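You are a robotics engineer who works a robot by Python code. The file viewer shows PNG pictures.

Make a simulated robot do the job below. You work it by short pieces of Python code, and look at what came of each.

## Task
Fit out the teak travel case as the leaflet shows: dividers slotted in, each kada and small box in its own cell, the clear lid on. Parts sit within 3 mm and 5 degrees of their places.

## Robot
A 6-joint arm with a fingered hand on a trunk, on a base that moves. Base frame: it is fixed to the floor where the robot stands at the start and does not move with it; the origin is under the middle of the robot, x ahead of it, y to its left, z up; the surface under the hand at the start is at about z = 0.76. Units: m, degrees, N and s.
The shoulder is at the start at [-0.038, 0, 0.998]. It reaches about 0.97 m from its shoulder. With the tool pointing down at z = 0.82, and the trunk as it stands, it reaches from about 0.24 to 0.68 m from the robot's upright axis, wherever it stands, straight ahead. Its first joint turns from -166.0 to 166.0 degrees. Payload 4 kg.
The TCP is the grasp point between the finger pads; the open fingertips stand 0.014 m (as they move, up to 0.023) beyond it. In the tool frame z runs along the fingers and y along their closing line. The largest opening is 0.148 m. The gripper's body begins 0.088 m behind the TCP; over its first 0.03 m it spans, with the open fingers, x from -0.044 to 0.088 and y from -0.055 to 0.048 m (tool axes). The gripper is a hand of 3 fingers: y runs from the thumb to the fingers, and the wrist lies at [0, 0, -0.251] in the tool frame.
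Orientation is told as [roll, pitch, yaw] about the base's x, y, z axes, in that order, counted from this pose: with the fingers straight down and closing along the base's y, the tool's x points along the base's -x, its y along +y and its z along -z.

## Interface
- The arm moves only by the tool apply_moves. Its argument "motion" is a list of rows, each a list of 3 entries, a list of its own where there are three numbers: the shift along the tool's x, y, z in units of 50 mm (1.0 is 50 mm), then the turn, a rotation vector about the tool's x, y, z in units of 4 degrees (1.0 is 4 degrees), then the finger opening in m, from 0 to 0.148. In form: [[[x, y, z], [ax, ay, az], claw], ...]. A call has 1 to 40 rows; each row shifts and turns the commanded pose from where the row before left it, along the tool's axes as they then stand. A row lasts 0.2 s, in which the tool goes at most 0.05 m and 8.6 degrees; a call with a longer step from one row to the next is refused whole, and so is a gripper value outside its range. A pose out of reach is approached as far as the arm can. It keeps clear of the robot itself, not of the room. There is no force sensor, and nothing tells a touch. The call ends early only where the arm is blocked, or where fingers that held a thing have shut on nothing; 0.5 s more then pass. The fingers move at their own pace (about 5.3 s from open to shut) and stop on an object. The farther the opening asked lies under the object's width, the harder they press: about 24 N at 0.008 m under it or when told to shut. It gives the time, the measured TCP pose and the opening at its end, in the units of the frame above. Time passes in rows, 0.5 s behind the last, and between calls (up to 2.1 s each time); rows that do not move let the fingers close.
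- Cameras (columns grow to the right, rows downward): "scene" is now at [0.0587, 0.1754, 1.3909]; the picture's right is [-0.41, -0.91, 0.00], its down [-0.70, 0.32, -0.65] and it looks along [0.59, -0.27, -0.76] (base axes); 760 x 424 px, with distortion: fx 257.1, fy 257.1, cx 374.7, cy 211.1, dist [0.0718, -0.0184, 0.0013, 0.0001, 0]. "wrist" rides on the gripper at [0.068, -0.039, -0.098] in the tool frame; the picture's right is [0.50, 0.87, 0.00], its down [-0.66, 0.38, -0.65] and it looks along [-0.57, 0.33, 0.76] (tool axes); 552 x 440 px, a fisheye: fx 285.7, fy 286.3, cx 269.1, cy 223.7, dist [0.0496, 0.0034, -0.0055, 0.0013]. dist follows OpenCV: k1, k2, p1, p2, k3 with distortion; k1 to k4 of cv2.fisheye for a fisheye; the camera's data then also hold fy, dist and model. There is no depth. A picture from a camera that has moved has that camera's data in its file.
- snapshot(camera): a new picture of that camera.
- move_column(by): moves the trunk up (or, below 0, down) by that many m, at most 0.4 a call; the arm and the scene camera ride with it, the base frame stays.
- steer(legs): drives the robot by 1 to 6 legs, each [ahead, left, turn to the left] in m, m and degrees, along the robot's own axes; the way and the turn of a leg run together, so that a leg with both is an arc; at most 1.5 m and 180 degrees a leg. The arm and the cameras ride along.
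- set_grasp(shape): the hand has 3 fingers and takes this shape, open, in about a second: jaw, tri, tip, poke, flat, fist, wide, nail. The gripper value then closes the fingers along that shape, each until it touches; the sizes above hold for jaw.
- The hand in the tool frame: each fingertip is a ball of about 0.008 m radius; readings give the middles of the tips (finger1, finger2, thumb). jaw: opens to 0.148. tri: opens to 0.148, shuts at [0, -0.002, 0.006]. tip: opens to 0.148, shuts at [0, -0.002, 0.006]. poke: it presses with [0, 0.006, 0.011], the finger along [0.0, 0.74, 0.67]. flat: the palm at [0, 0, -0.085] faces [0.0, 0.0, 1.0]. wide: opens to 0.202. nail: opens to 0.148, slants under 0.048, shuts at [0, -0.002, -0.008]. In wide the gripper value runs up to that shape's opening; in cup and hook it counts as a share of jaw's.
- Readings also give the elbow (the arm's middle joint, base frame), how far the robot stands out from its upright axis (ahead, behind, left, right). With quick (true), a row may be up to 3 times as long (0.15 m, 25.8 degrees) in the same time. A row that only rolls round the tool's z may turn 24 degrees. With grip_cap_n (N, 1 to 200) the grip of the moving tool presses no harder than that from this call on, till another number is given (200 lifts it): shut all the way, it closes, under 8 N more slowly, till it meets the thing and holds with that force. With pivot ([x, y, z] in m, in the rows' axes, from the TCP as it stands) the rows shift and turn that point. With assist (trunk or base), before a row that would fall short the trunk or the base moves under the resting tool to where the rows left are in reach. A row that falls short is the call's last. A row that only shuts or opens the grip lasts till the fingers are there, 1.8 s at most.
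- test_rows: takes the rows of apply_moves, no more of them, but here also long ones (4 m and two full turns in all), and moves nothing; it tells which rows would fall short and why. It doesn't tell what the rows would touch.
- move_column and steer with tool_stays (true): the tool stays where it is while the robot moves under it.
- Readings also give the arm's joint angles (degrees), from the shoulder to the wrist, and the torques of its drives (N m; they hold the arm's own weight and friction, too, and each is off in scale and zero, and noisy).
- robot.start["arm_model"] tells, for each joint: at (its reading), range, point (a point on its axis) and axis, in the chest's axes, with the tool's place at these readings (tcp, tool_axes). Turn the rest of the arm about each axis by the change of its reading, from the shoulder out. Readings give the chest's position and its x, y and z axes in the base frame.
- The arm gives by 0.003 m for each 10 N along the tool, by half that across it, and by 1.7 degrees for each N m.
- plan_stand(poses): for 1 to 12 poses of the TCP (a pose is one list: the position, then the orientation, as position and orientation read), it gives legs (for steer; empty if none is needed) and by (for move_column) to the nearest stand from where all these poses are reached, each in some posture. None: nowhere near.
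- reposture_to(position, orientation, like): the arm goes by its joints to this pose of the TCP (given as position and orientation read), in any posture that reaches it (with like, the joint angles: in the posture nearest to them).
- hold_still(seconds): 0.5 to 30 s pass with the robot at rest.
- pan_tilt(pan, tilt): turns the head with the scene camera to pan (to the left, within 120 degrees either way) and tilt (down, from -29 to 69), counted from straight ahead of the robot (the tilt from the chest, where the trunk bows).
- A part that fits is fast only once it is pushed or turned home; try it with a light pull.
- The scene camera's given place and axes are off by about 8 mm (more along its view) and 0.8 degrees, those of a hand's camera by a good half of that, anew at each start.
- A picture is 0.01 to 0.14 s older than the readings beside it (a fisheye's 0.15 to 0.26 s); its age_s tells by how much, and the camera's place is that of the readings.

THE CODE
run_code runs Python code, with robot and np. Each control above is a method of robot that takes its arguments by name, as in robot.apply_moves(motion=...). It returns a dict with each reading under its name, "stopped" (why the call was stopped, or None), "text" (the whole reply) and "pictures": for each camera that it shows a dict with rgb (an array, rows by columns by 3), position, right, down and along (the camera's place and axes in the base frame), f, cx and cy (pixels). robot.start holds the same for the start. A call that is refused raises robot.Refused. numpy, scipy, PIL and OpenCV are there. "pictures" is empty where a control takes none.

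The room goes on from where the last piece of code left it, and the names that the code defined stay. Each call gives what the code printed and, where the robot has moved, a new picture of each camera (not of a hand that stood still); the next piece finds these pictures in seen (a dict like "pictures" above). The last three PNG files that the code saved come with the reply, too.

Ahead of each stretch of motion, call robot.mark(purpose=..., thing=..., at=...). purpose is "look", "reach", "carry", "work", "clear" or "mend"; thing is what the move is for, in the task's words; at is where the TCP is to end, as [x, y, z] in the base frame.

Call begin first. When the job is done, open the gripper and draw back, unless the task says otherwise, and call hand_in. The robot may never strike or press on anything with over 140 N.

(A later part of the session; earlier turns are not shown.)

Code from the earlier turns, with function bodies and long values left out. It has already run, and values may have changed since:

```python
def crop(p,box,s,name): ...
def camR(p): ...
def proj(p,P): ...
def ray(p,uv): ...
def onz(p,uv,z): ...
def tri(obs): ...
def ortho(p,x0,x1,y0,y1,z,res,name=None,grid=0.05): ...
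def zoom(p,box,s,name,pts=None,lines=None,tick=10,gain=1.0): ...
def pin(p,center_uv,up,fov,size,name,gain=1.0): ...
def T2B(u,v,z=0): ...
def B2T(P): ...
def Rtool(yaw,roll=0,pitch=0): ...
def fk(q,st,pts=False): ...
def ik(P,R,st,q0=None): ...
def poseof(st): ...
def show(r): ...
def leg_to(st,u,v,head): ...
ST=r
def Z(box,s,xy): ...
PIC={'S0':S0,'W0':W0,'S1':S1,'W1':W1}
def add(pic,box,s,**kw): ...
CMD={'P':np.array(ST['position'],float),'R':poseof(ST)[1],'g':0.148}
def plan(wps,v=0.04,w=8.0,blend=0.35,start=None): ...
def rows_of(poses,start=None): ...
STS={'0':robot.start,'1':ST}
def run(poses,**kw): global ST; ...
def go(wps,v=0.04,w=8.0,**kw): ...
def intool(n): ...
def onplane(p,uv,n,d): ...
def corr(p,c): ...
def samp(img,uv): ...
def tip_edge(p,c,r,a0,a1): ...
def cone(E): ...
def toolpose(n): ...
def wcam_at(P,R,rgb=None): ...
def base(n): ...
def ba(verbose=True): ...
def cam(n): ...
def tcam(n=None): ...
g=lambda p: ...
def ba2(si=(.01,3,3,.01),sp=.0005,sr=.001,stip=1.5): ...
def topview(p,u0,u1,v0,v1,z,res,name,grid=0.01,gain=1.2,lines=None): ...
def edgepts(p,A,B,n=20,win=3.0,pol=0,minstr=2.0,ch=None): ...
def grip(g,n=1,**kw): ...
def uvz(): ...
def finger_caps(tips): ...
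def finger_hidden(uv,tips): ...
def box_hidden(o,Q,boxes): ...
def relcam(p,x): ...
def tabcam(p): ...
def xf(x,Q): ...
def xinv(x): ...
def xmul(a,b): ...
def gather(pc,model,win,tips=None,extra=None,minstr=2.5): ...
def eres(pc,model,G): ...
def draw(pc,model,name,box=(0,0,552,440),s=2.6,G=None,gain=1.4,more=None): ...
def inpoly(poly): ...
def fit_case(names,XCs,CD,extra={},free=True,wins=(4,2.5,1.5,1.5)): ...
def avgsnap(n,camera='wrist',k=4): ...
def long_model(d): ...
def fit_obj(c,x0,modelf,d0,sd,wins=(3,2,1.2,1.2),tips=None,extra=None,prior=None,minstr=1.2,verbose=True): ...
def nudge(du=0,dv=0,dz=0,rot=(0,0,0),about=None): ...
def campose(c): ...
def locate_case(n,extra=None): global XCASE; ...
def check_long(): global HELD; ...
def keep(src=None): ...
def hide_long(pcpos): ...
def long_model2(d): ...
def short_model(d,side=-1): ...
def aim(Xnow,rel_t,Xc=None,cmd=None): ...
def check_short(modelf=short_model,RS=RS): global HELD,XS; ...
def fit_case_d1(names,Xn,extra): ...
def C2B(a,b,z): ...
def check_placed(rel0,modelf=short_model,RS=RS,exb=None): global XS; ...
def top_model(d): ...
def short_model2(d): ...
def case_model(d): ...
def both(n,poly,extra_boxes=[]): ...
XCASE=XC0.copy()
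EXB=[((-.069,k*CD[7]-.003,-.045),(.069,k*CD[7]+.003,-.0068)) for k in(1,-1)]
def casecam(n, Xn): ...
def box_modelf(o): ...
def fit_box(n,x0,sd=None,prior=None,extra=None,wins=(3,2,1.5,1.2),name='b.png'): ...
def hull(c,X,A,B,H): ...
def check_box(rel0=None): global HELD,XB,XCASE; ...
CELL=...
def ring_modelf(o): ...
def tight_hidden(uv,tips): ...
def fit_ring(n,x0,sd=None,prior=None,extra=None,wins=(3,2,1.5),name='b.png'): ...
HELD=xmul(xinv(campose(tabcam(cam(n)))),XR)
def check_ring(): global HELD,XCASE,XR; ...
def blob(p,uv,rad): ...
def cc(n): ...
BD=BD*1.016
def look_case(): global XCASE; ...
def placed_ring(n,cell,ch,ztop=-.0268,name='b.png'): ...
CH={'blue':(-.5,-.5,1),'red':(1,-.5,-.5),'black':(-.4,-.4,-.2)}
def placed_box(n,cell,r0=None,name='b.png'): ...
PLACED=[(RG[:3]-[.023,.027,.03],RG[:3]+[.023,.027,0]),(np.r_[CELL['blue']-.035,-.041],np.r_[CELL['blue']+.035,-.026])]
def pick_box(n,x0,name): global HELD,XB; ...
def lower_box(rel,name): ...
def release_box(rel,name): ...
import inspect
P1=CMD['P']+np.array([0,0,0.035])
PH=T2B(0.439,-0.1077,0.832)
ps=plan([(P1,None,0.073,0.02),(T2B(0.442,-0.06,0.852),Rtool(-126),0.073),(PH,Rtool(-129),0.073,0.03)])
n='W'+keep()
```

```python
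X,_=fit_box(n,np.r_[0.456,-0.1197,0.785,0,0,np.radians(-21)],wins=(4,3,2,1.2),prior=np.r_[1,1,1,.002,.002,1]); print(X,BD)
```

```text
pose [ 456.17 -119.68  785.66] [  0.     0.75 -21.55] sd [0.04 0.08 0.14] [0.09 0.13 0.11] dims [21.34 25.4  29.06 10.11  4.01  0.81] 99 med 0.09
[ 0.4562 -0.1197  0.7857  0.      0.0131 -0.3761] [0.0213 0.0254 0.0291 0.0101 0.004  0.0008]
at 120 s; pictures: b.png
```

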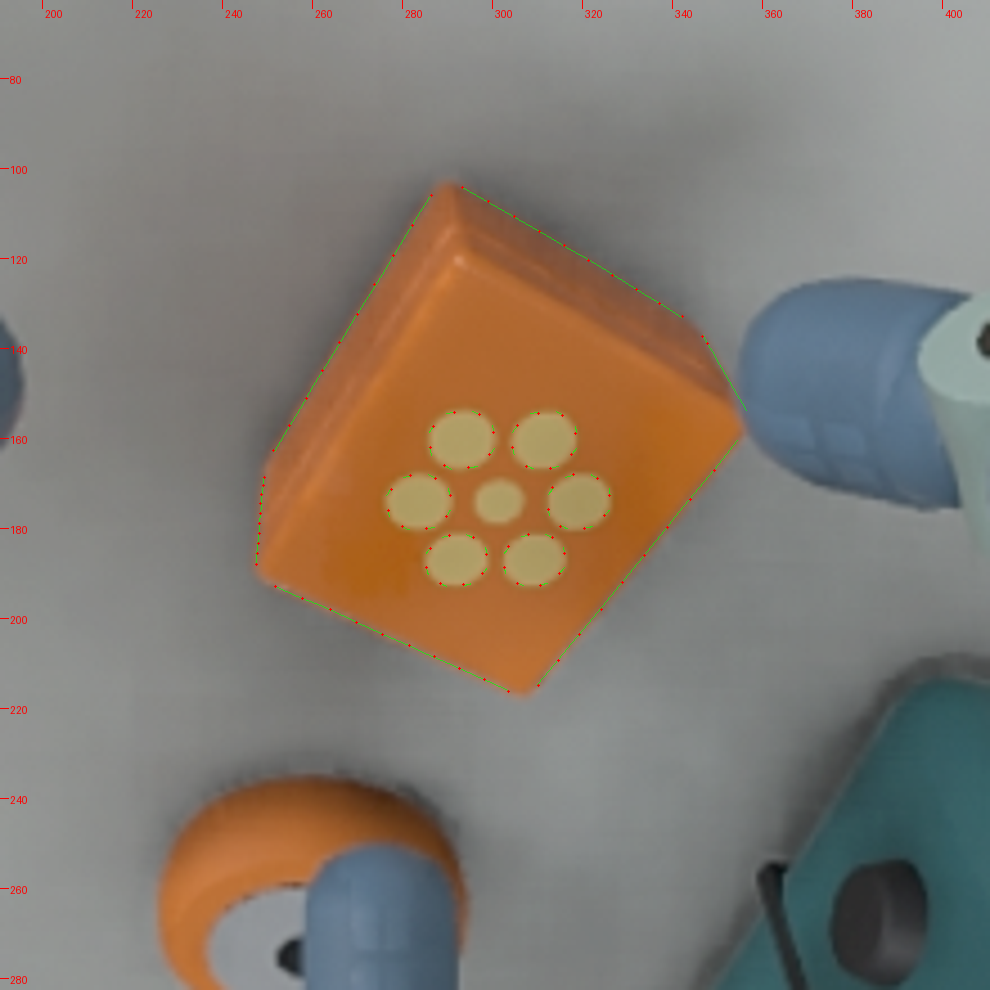

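```python
q=pick_box(n,X,'orange')
```

```text
pose [ 456.18 -119.69  785.66] [  0.     0.77 -21.55] sd [0.04 0.08 0.13] [0.09 0.09 0.11] dims [21.34 25.4  29.06 10.11  4.01  0.81] 99 med 0.09
move [ -0.7207  -3.7215 -43.7142] 0.4118613306542995
t 123.0 stop None uvz [ 0.4382 -0.1131  0.7887] ori [-0.1, 0.1, -128.4] gap 0.0558 err mm [-0.1 -1.7  0.4] deg [0.14 0.02 0.19]
  q [52.6, 30.2, 0.0, 101.6, 13.5, 42.2, -41.3] tq [3.0, -19.23, 0.31, -5.78, 0.19, -0.24, -0.01] tips [[0.0319, 0.02, 0.0066], [-0.0333, 0.0195, 0.007], [-0.0006, -0.0342, 0.0057]]
t 124.3 stop None uvz [ 0.4382 -0.1107  0.8021] ori [-0.1, 0.1, -128.4] gap 0.0552 err mm [-0.1  0.7 -1.2] deg [0.14 0.02 0.19]
  q [52.7, 28.5, 0.0, 101.6, 13.2, 43.8, -41.0] tq [3.19, -18.66, 0.52, -6.7, 0.14, -0.09, 0.07] tips [[0.0316, 0.0168, 0.0058], [-0.0325, 0.0181, 0.006], [-0.0006, -0.0342, 0.0057]]
kept 47
pose [ 451.07 -116.5   801.65] [ -0.06  -0.3  -19.75] sd [0.04 0.09 0.11] [0.16 0.11 0.1 ] dims [21.34 25.4  29.06 10.11  4.01  0.81] 83 med 0.13
in tool [-0.8433 14.2077  0.7219]
at 124 s; pictures: scene, wrist, b.png
```

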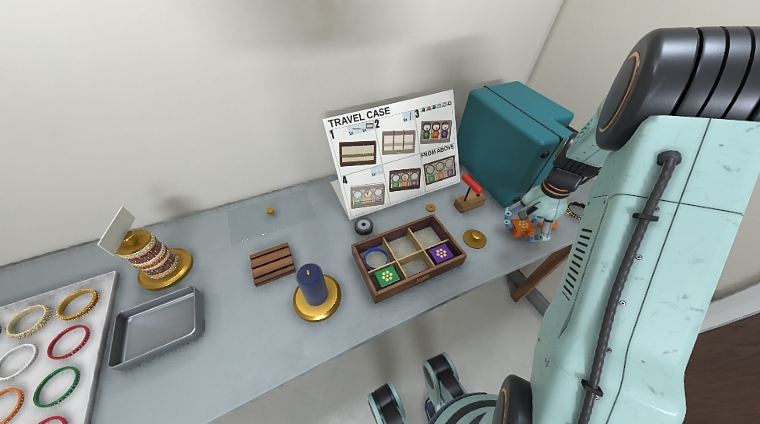

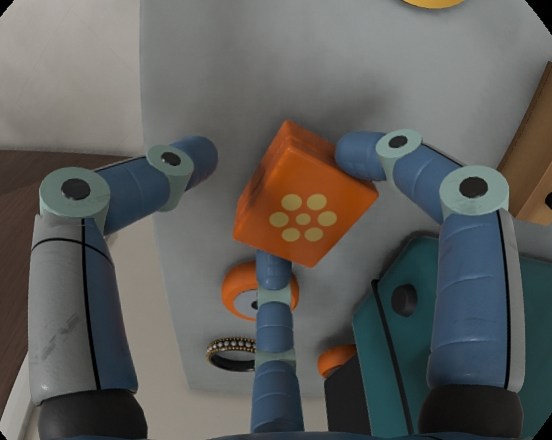

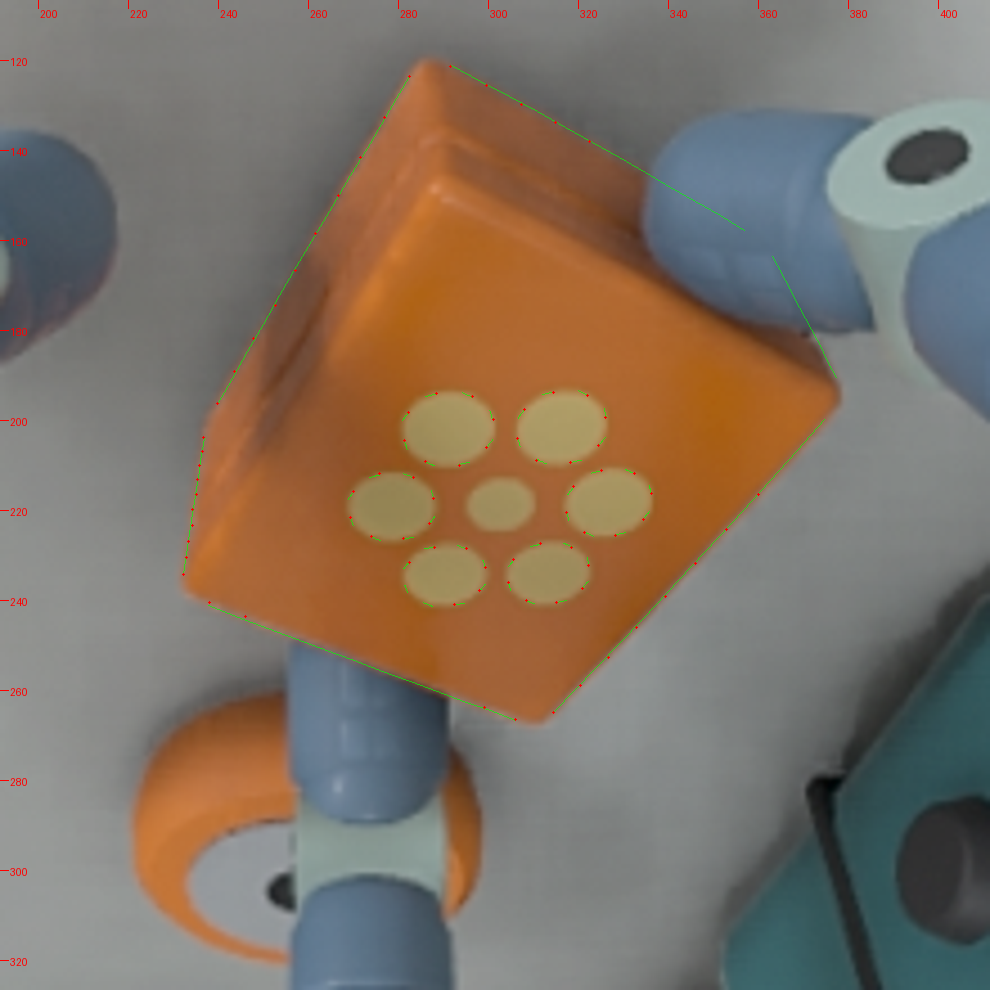

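```python
_H=HELD.copy()
for k in range(28,48):
    k=str(k)
    if k in STS:
        P,R=toolpose(k); print(k,STS[k]['time_s'],B2T(P).round(4),STS[k]['orientation'],STS[k]['finger_gap'],STS[k]['fingertips'])
```

```text
28 76.6 [0.4569 0.3041 0.8126] [1.5, -0.1, -107.0] 0.0535 [[0.0306, 0.0187, 0.0062], [-0.0295, 0.0166, 0.0061], [0.0009, -0.0353, 0.0052]]
29 77.5 [0.4567 0.3041 0.8127] [1.4, -0.2, -107.0] 0.0615 [[0.031, 0.0189, 0.0041], [-0.0309, 0.0204, 0.0049], [0.0005, -0.0394, 0.0062]]
30 78.8 [0.4527 0.3057 0.8149] [1.4, -0.2, -107.0] 0.0655 [[0.0324, 0.0213, 0.0047], [-0.0334, 0.021, 0.0057], [0.0007, -0.0425, 0.006]]
31 80.0 [0.4514 0.3051 0.8171] [1.6, -0.2, -106.9] 0.0707 [[0.0358, 0.0206, 0.0063], [-0.0376, 0.0215, 0.0061], [-0.0002, -0.0442, 0.0062]]
32 83.6 [0.496  0.6651 0.8048] [-0.1, 0.0, -122.0] 0.0119 [[0.0124, 0.0067, 0.0062], [-0.0117, 0.0063, 0.0059], [0.0006, -0.0136, 0.0061]]
33 87.6 [0.4979 0.6662 0.7881] [0.0, 0.1, -122.0] 0.032 [[0.0234, 0.0141, 0.0062], [-0.0232, 0.0126, 0.0067], [-0.0002, -0.0252, 0.0064]]
34 92.1 [0.5    0.6658 0.7894] [-0.1, 0.1, -122.0] 0.0644 [[0.0349, 0.0203, 0.0068], [-0.0343, 0.0198, 0.0061], [0.0002, -0.0398, 0.0057]]
35 96.4 [0.5364 0.3061 0.8308] [-0.1, 0.0, -122.0] 0.0646 [[0.0343, 0.02, 0.0058], [-0.0346, 0.0184, 0.0051], [0.0002, -0.0398, 0.0057]]
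36 97.5 [0.5372 0.3041 0.8184] [-0.1, 0.0, -122.0] 0.0646 [[0.0343, 0.02, 0.0058], [-0.0346, 0.0184, 0.0051], [0.0002, -0.0398, 0.0057]]
37 98.5 [0.5371 0.304  0.8187] [-0.1, 0.0, -122.0] 0.08 [[0.0423, 0.0245, 0.0057], [-0.0419, 0.0239, 0.0049], [0.0001, -0.0479, 0.0059]]
38 101.1 [0.5242 0.2896 0.812 ] [-0.3, 0.1, -121.9] 0.0786 [[0.0403, 0.0237, 0.0063], [-0.0419, 0.0239, 0.0049], [-0.0005, -0.0467, 0.0061]]
39 101.7 [0.5233 0.2898 0.8111] [-0.4, 0.0, -121.9] 0.0791 [[0.0403, 0.0237, 0.0063], [-0.0419, 0.0239, 0.0049], [-0.0005, -0.0467, 0.0061]]
40 105.8 [0.471  0.7902 0.83  ] [0.2, 0.2, 163.6] 0.0728 [[0.0382, 0.0221, 0.0058], [-0.039, 0.0221, 0.0065], [-0.0006, -0.0442, 0.0053]]
41 110.0 [0.4692 0.7895 0.8043] [0.1, 0.3, 165.1] 0.0567 [[0.0322, 0.018, 0.0066], [-0.0321, 0.0178, 0.0059], [0.0001, -0.0349, 0.0051]]
42 114.9 [0.4491 0.1437 0.8379] [0.1, 0.2, -107.8] 0.0558 [[0.0314, 0.0171, 0.0064], [-0.0308, 0.0179, 0.0064], [0.0001, -0.0349, 0.0051]]
43 117.2 [0.4487 0.146  0.8164] [0.1, 0.2, -107.8] 0.0658 [[0.0354, 0.0197, 0.0063], [-0.0348, 0.0202, 0.0046], [0.0005, -0.0412, 0.0062]]
44 117.2 [0.4487 0.146  0.8164] [0.1, 0.2, -107.8] 0.0658 [[0.0354, 0.0197, 0.0063], [-0.0348, 0.0202, 0.0046], [0.0005, -0.0412, 0.0062]]
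45 117.2 [0.4487 0.146  0.8164] [0.1, 0.2, -107.8] 0.0658 [[0.0354, 0.0197, 0.0063], [-0.0348, 0.0202, 0.0046], [0.0005, -0.0412, 0.0062]]
46 119.8 [ 0.4383 -0.1076  0.8338] [-0.1, 0.2, -129.0] 0.0735 [[0.0387, 0.0234, 0.0055], [-0.0379, 0.0228, 0.0047], [-0.0002, -0.0437, 0.0066]]
47 124.3 [ 0.4382 -0.1105  0.8024] [-0.1, 0.1, -128.4] 0.0552 [[0.0316, 0.0168, 0.0058], [-0.0325, 0.0181, 0.006], [-0.0006, -0.0342, 0.0057]]
at 124 s; pictures: none, as the robot has not moved
```

```python
for k in ['41','42','28','27']:
    tP,tR=toolpose(k); yw=np.radians(STS[k]['orientation'][2]+107)
    try:
        Xk,_=fit_box('W'+k,np.r_[B2T(tP+tR@[-.001,.016,.002]),0,0,yw],wins=(7,5,4,2,1.5,1.2),name='c%s.png'%k)
        print(k,tR.T@(T2B(*Xk[:3])-tP)*1000)
    except Exception as e: print(k,e)
```

```text
pose [469.11 771.25 801.91] [ -1.02  -3.84 272.4 ] sd [0.07 0.07 0.12] [0.44 0.51 0.1 ] dims [21.34 25.4  29.06 10.11  4.01  0.81] 85 med 0.11
41 [-0.7421 18.2316  2.4533]
pose [467.47 142.35 835.18] [-0.16  1.34 -0.2 ] sd [0.07 0.08 0.13] [0.16 0.13 0.11] dims [21.34 25.4  29.06 10.11  4.01  0.81] 78 med 0.12
42 [-1.0526 18.3677  2.7759]
pose [472.87 303.78 811.08] [-0.68 -0.79  0.2 ] sd [0.1  0.1  0.16] [0.16 0.15 0.17] dims [21.34 25.4  29.06 10.11  4.01  0.81] 82 med 0.22
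28 [-0.2882 15.9131  1.9095]
pose [470.18 306.34 836.8 ] [ 0.22  1.1  -1.09] sd [0.06 0.07 0.11] [0.14 0.12 0.1 ] dims [21.34 25.4  29.06 10.11  4.01  0.81] 83 med 0.11
27 [-0.933  15.9671  2.3424]
at 124 s; pictures: c42.png, c28.png, c27.png
```

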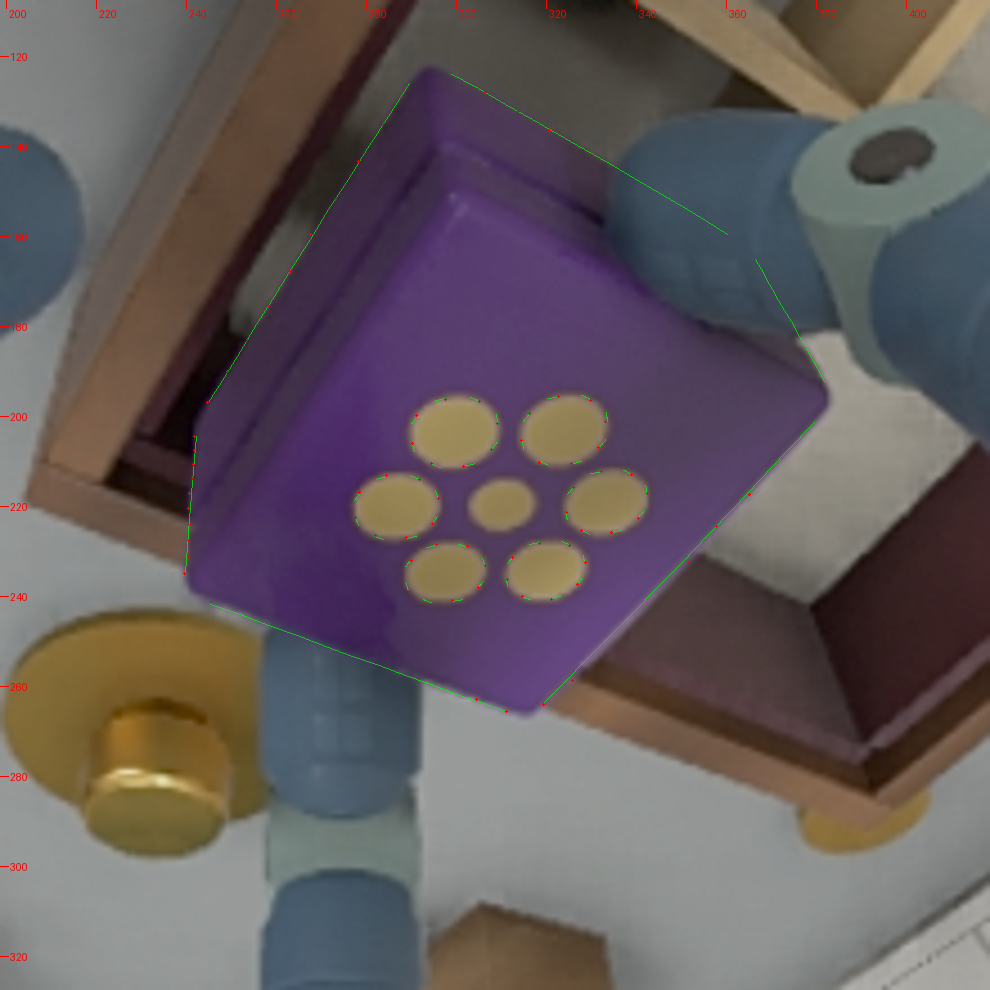

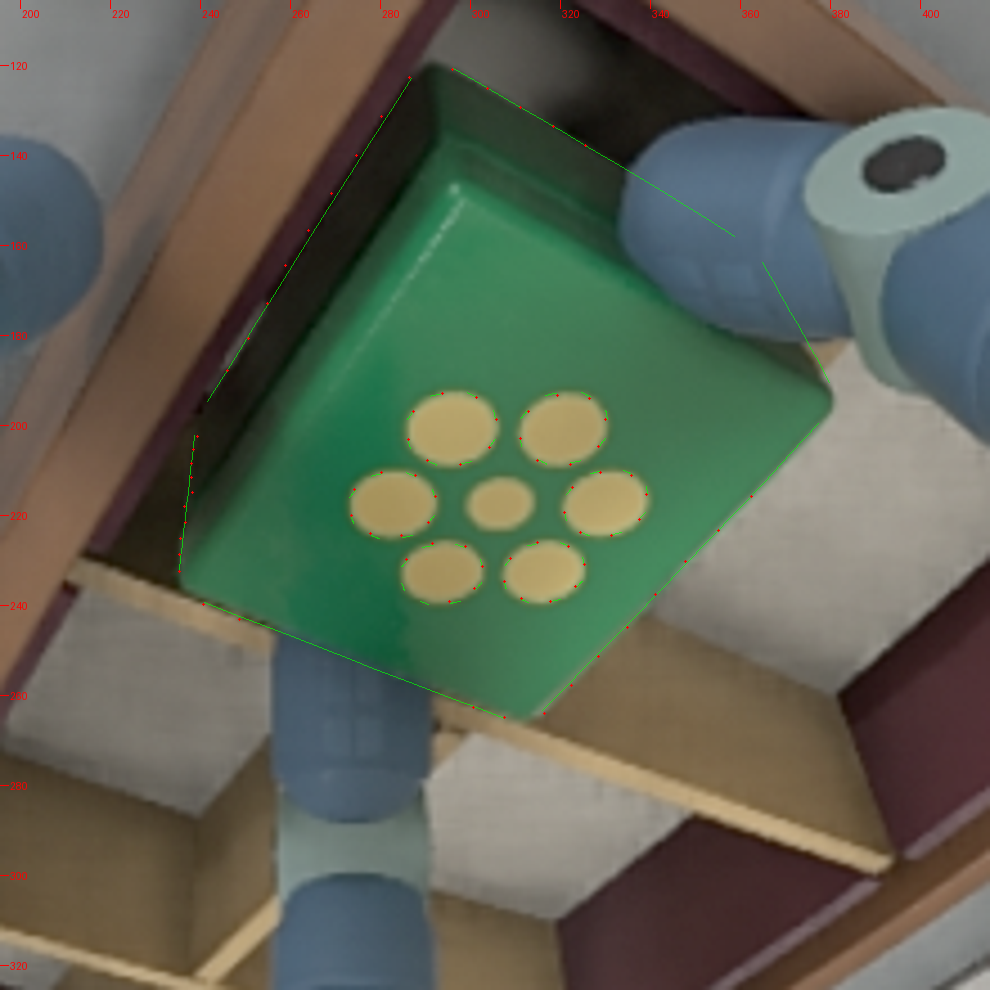

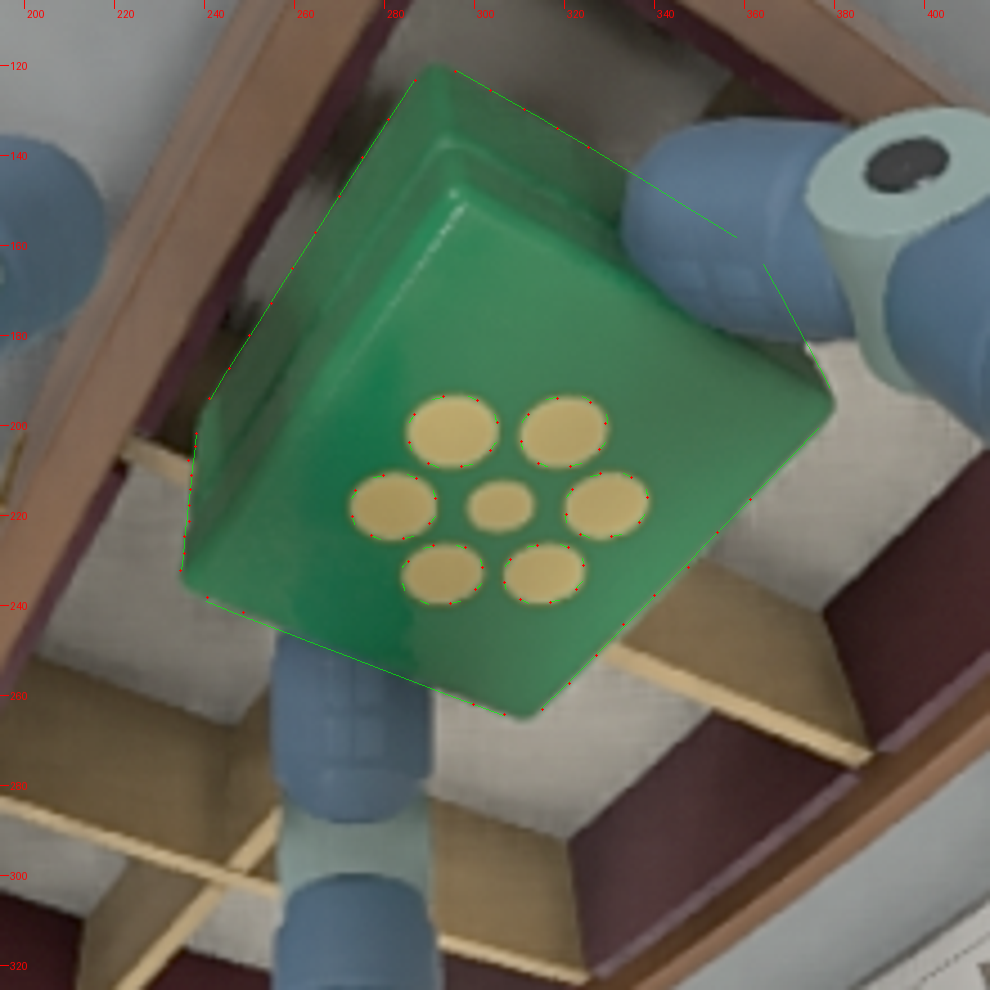

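```python
HELD=_H.copy()
PH=C2B(-57.8,1,35)
robot.mark(purpose='carry',thing='orange box',at=C2B(-57.8,1,9).tolist())
go([(T2B(0.439,-0.09,0.857),Rtool(-127),None,0.025),(T2B(0.451,0.205,0.860),Rtool(-109.5),None,0.035),(PH,Rtool(-108.9),None,0.015)])
rel,n=check_box()
```

```text
t 127.8 stop None uvz [0.4501 0.2263 0.8385] ori [0.2, 0.0, -108.9] gap 0.0548 err mm [-1.8  0.3 -3.2] deg [-0.06 -0.19 -0.  ]
  q [11.4, 0.4, 0.0, 135.2, 4.0, 33.1, -13.3] tq [0.94, -10.33, 0.19, -6.13, 0.23, -0.12, -0.04] tips [[0.032, 0.0185, 0.0062], [-0.031, 0.0188, 0.0059], [-0.0006, -0.0342, 0.0057]]
kept 48
pose [464.72 224.56 837.92] [ 0.1  -0.51 -0.41] sd [0.07 0.09 0.14] [0.16 0.13 0.12] dims [21.34 25.4  29.06 10.11  4.01  0.81] 80 med 0.18
W48 [510.2 224.4 807. ] [ 0.01  0.1  -0.18] 177 med 0.12
 in case [-45.5619  -0.0064  30.8273] [ 0.0834 -0.6039 -0.2239] tips [[-40.4, 32.6, 25.6], [-42.0, -30.4, 25.9], [-94.1, 1.5, 25.8]]
at 128 s; pictures: scene, wrist, b.png, a.png
```

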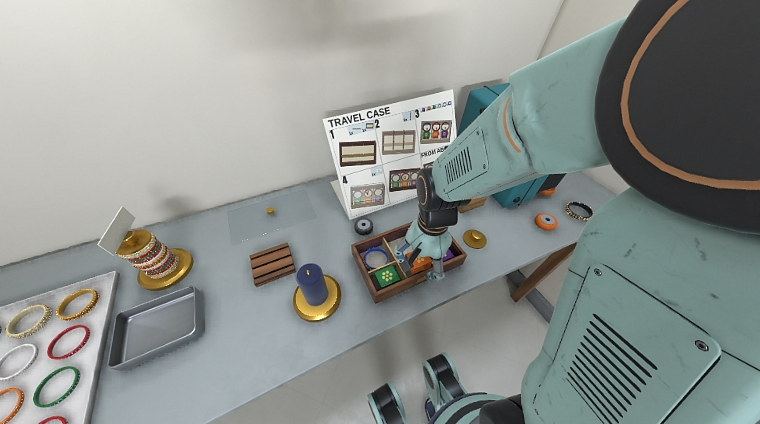

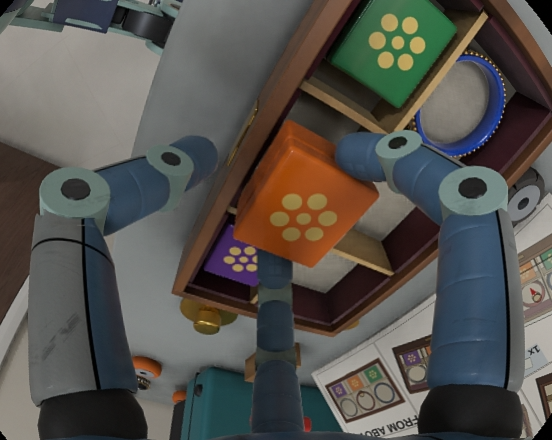

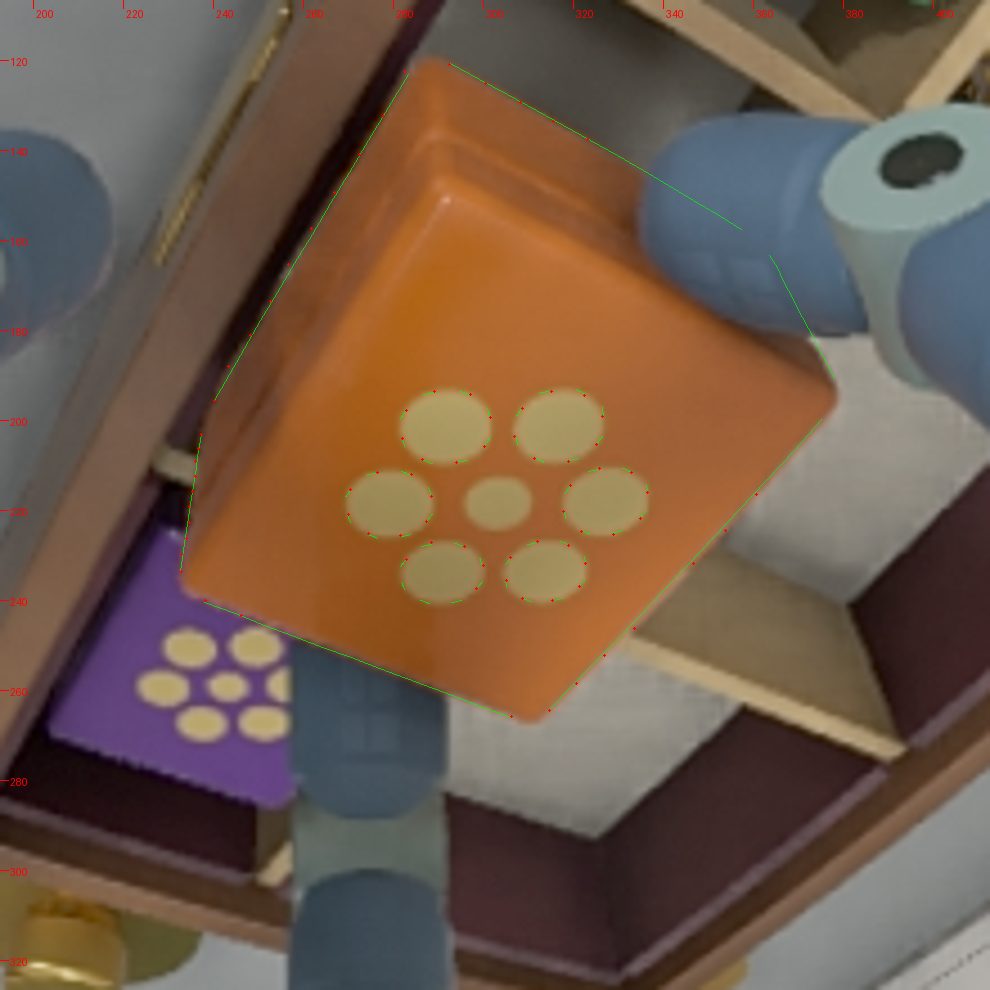

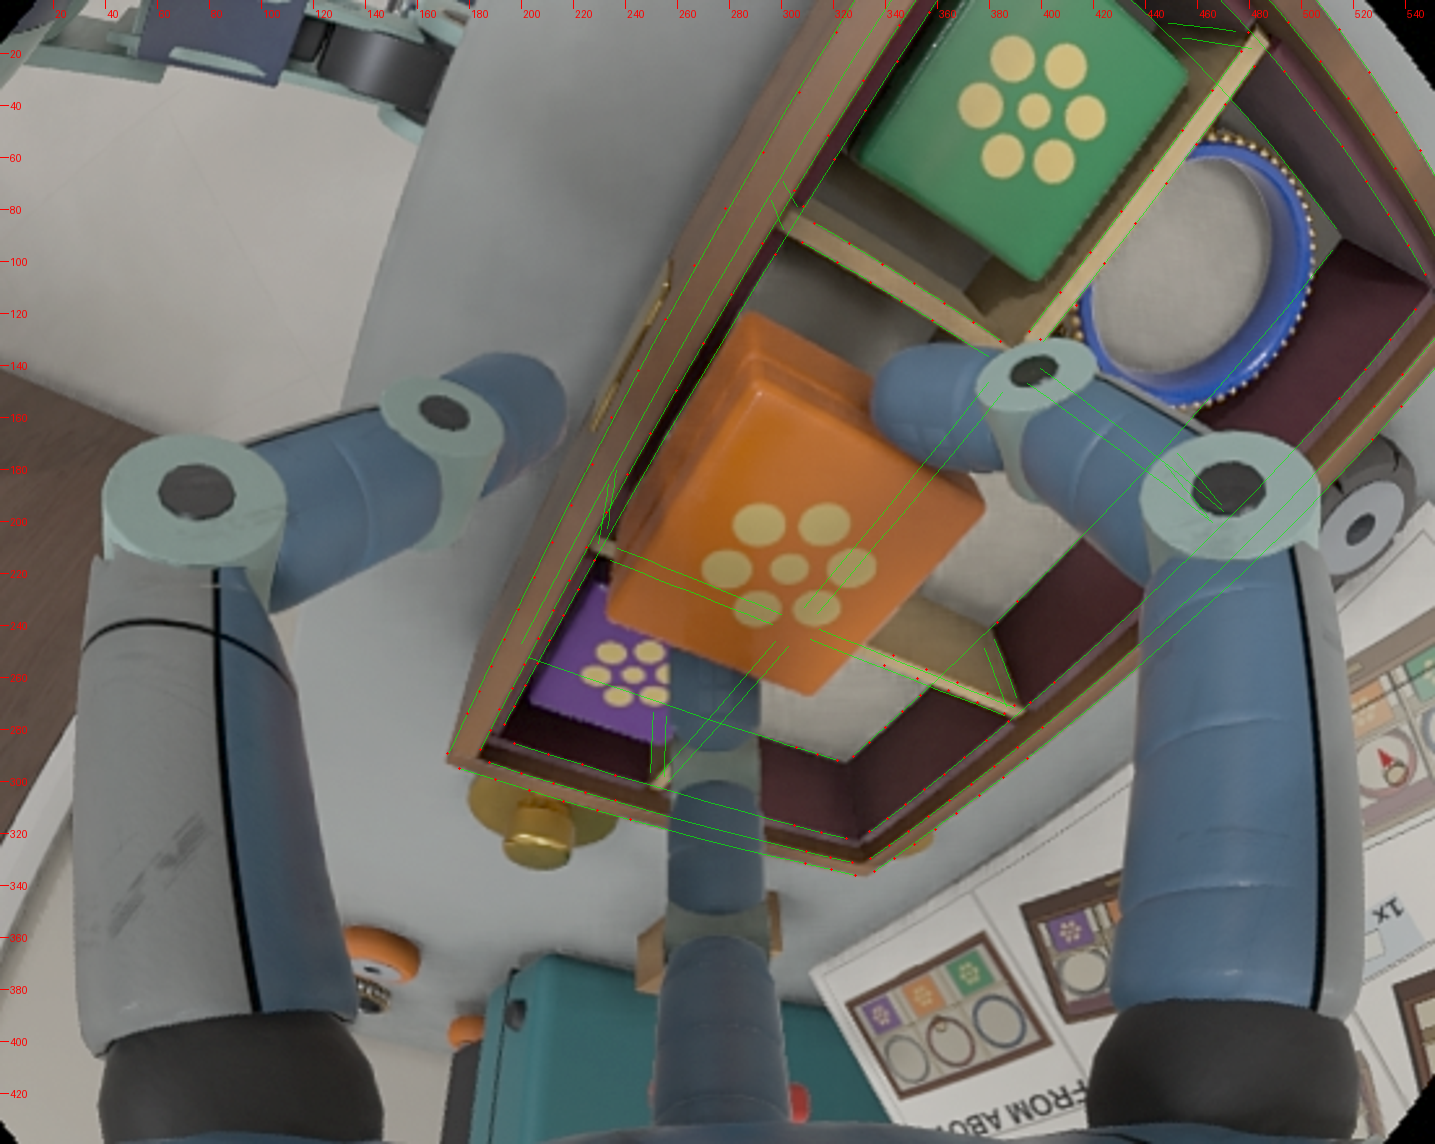

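```python
go([(*nudge(2,0,-6,(0,0,.2)),None,0.005),(*nudge(2,0,-21,(0,0,.2)),None,0.007)])
rel,n=check_box()
```

```text
t 129.3 stop None uvz [0.454  0.2257 0.8198] ori [0.1, 0.1, -108.9] gap 0.0555 err mm [ 0.  -0.3 -0.9] deg [ 0.06 -0.13 -0.2 ]
  q [11.3, 3.6, 0.0, 135.4, 4.5, 29.7, -13.7] tq [0.97, -12.13, 0.43, -5.08, 0.19, -0.24, -0.02] tips [[0.0309, 0.0171, 0.0065], [-0.0307, 0.0172, 0.0056], [-0.0006, -0.0342, 0.0057]]
kept 49
pose [468.13 224.23 818.81] [-0.92 -0.81 -0.48] sd [0.07 0.08 0.13] [0.18 0.15 0.13] dims [21.34 25.4  29.06 10.11  4.01  0.81] 81 med 0.17
W49 [510.3 224.8 806.1] [ 0.    0.11 -0.2 ] 161 med 0.13
 in case [-42.2032  -0.7363  12.6546] [-0.9174 -0.9275 -0.2742] tips [[-38.5, 30.8, 6.9], [-40.2, -30.8, 7.8], [-90.7, 0.8, 7.4]]
at 129 s; pictures: scene, wrist, b.png, a.png
```

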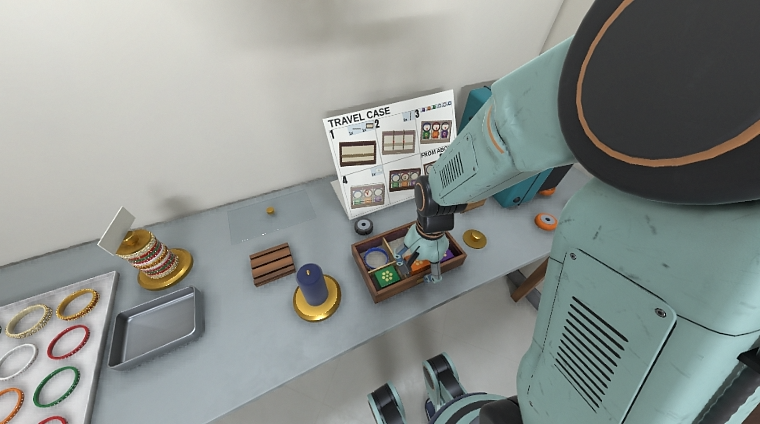

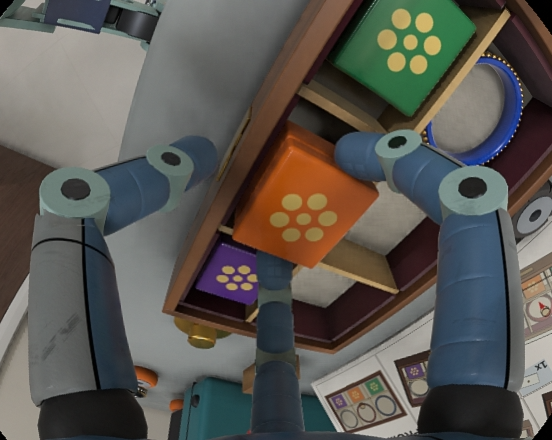

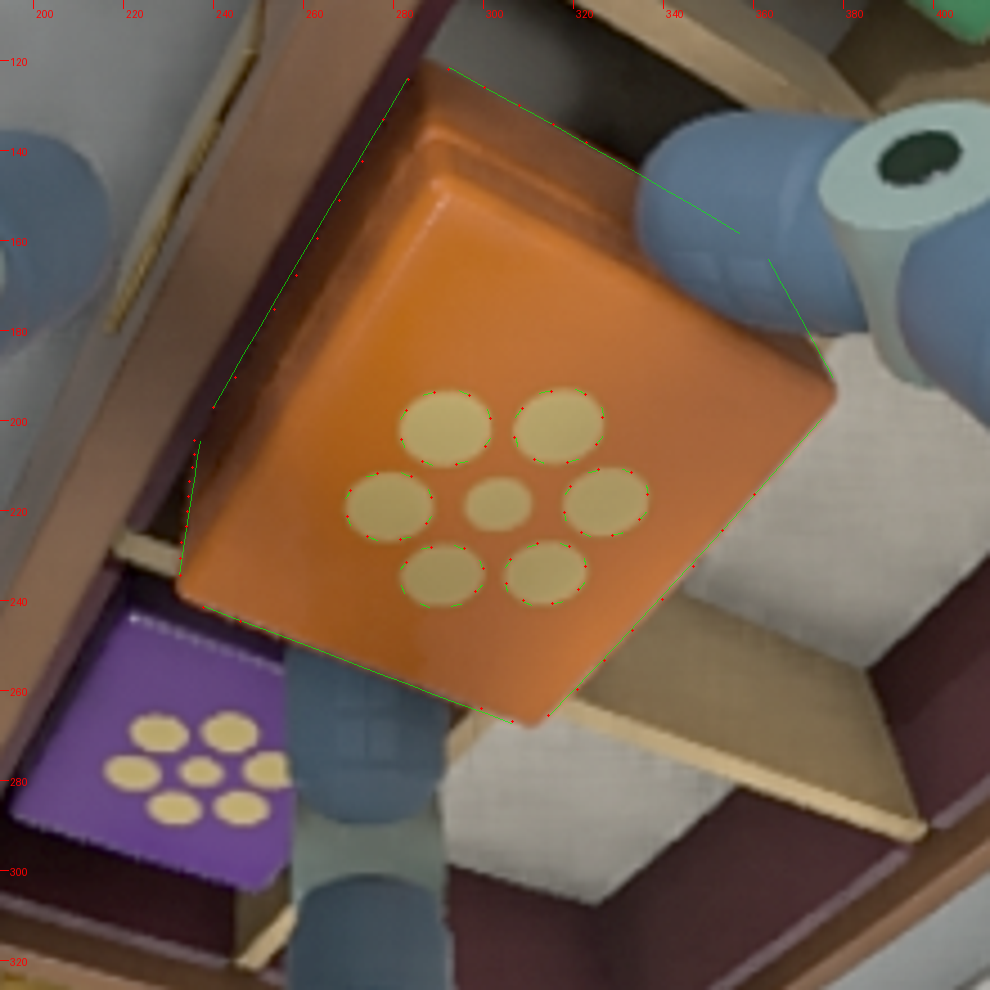

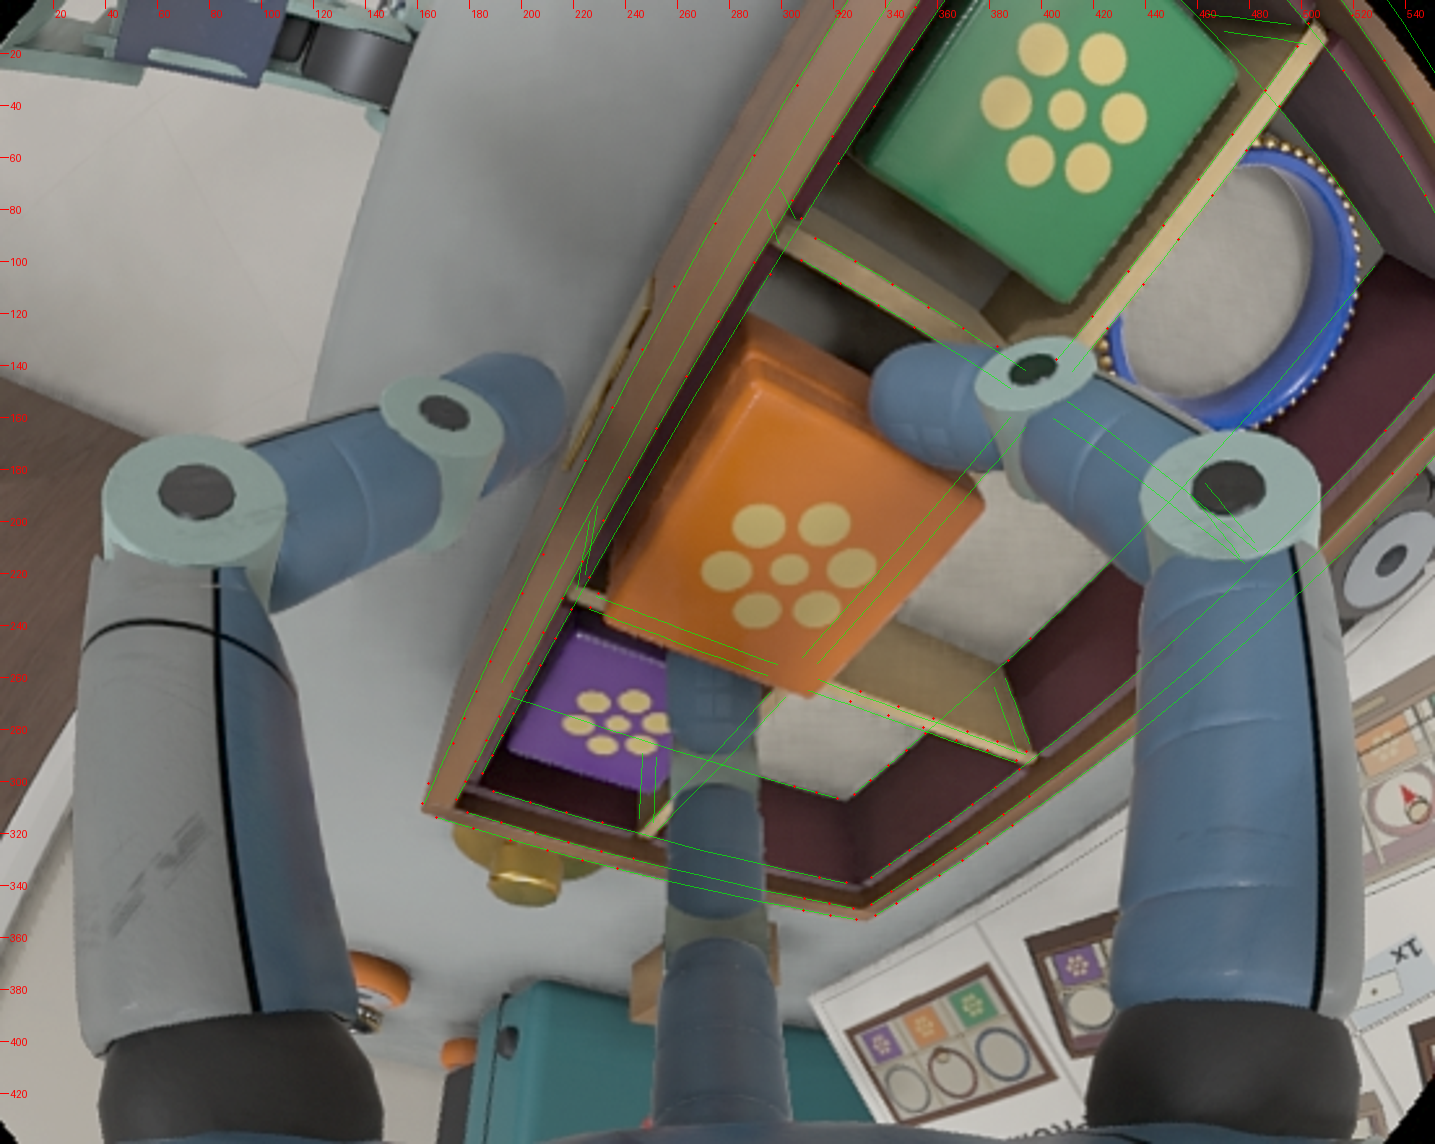

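```python
P,R=nudge(-2.8,0.4,-3.2)
run([(P,R,0.055),(P,R,0.055),(P,R,0.069)])
n=look_case(); XO=placed_box(n,CELL['orange'])
```

```text
t 130.8 stop None uvz [0.4518 0.226  0.8152] ori [0.2, 0.1, -108.9] gap 0.0672 err mm [ 0.7 -0.5 -2.3] deg [ 0.03 -0.22 -0.2 ]
  q [11.2, 3.9, 0.0, 135.9, 4.5, 28.9, -13.7] tq [1.2, -11.47, 0.64, -5.3, 0.16, -0.1, 0.02] tips [[0.0334, 0.022, 0.0053], [-0.033, 0.0222, 0.0047], [0.0004, -0.042, 0.0062]]
kept 50
W50 [509.9 224.9 806.9] [-0.14  0.08 -0.33] 166 med 0.13
 tcp [-58.7   1.    8.9] tips [[-35.8, 33.8, 3.8], [-37.4, -32.6, 4.2], [-100.7, 2.6, 2.5]]
box off centre mm [1.03 4.68] yaw -6.51 20 med 0.535519632608507
at 131 s; pictures: scene, wrist, a.png, b.png
```

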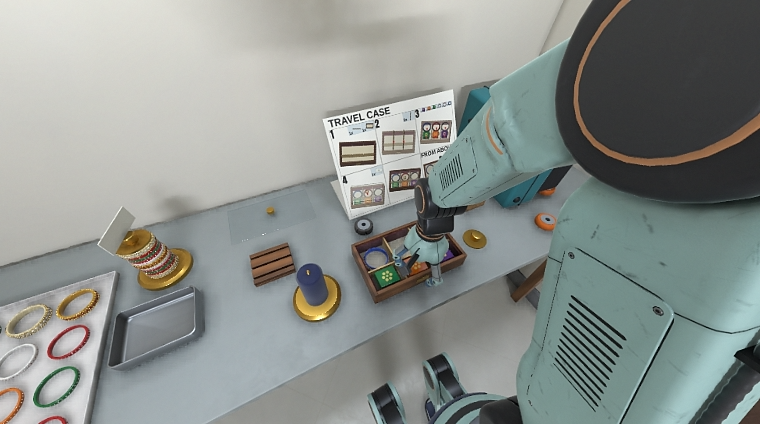

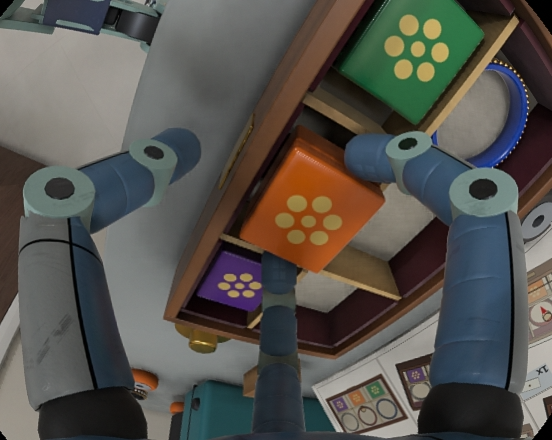

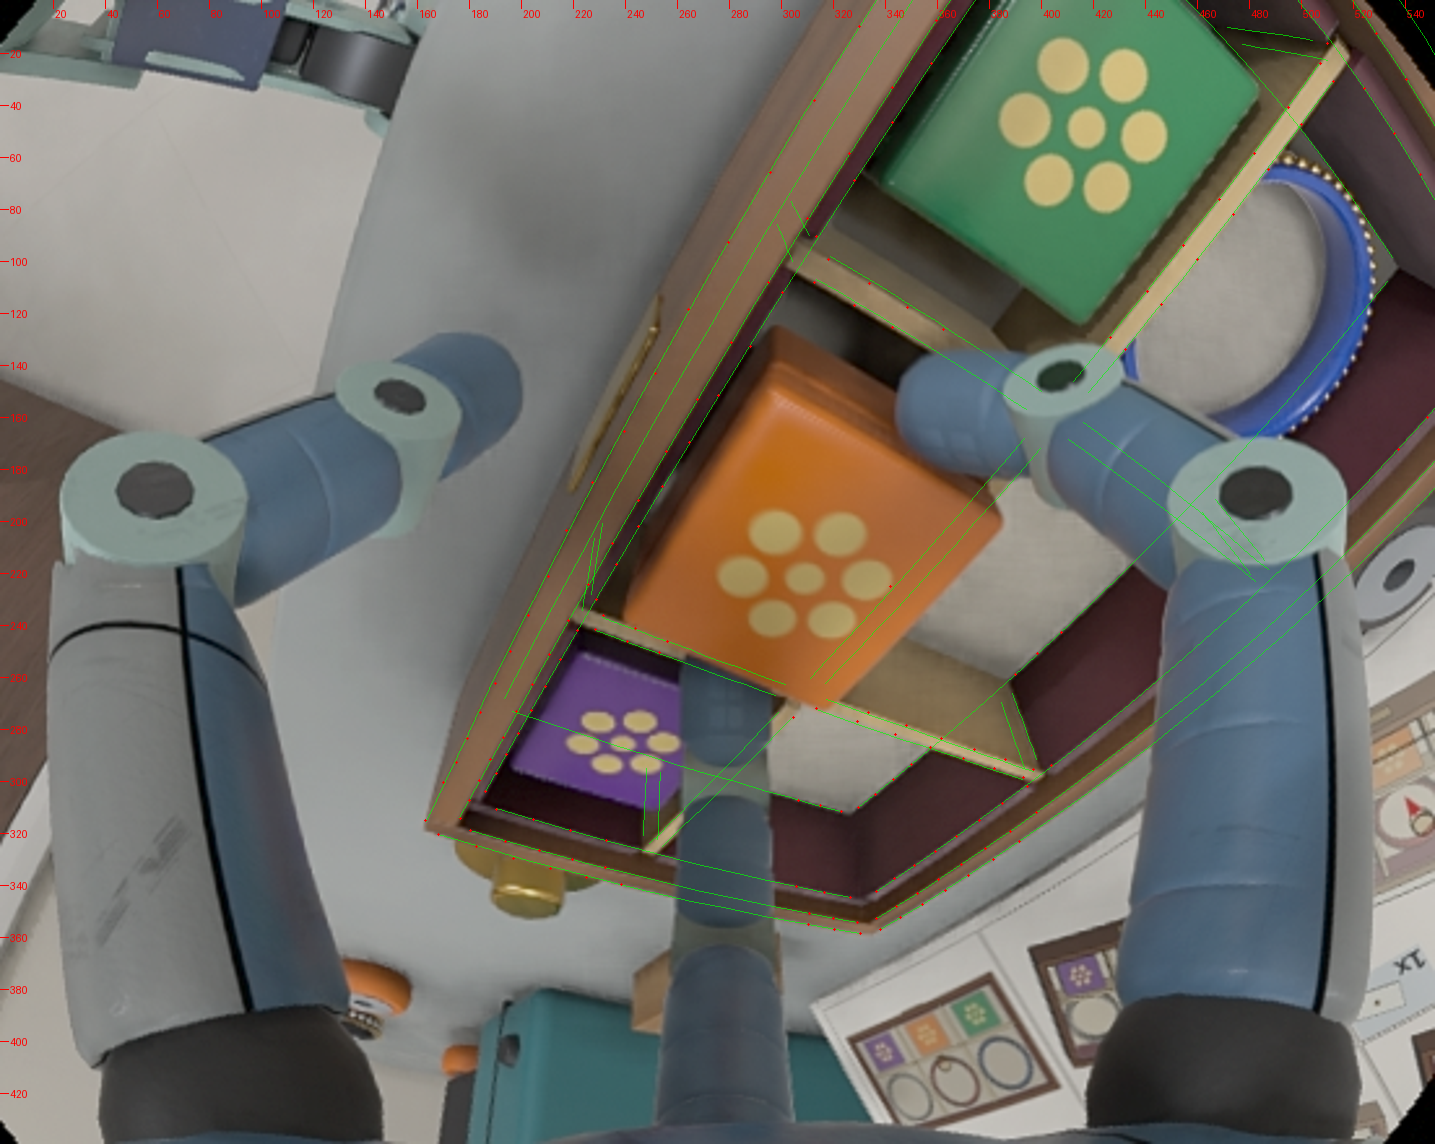

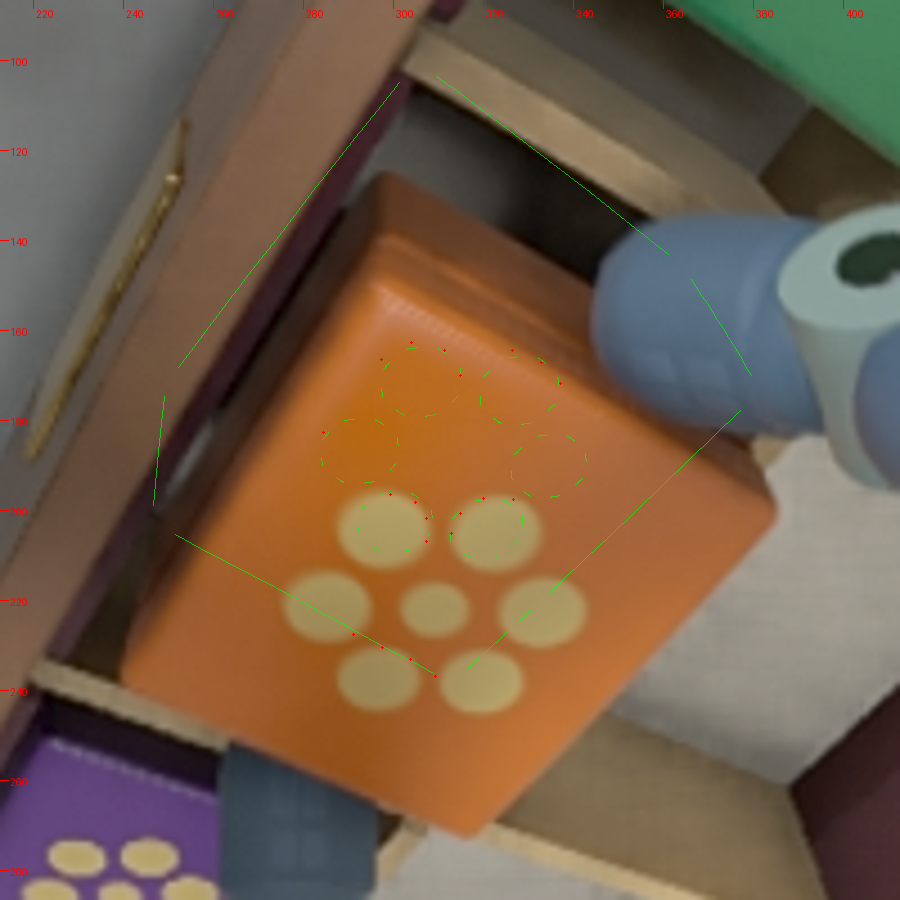

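```python
tP,tR=toolpose(n[1:])
XB,_=fit_box(n,np.r_[B2T(tP+tR@[-.001,.0185,.001]),0,0,0],wins=(6,4,2,1.5,1.2))
rel=xmul(xinv(XCASE),XB); print(rel[:3]*1000,np.degrees(rel[3:]),tR.T@(T2B(*XB[:3])-tP)*1000)
```

```text
pose [468.49 225.05 815.76] [-0.1  -5.5  -0.18] sd [0.06 0.07 0.11] [0.14 0.11 0.1 ] dims [21.34 25.4  29.06 10.11  4.01  0.81] 82 med 0.09
[-41.3959  -0.1351   8.7608] [ 0.0555 -5.5876  0.1435] [-0.664  17.3428  0.1994]
at 131 s; pictures: b.png
```

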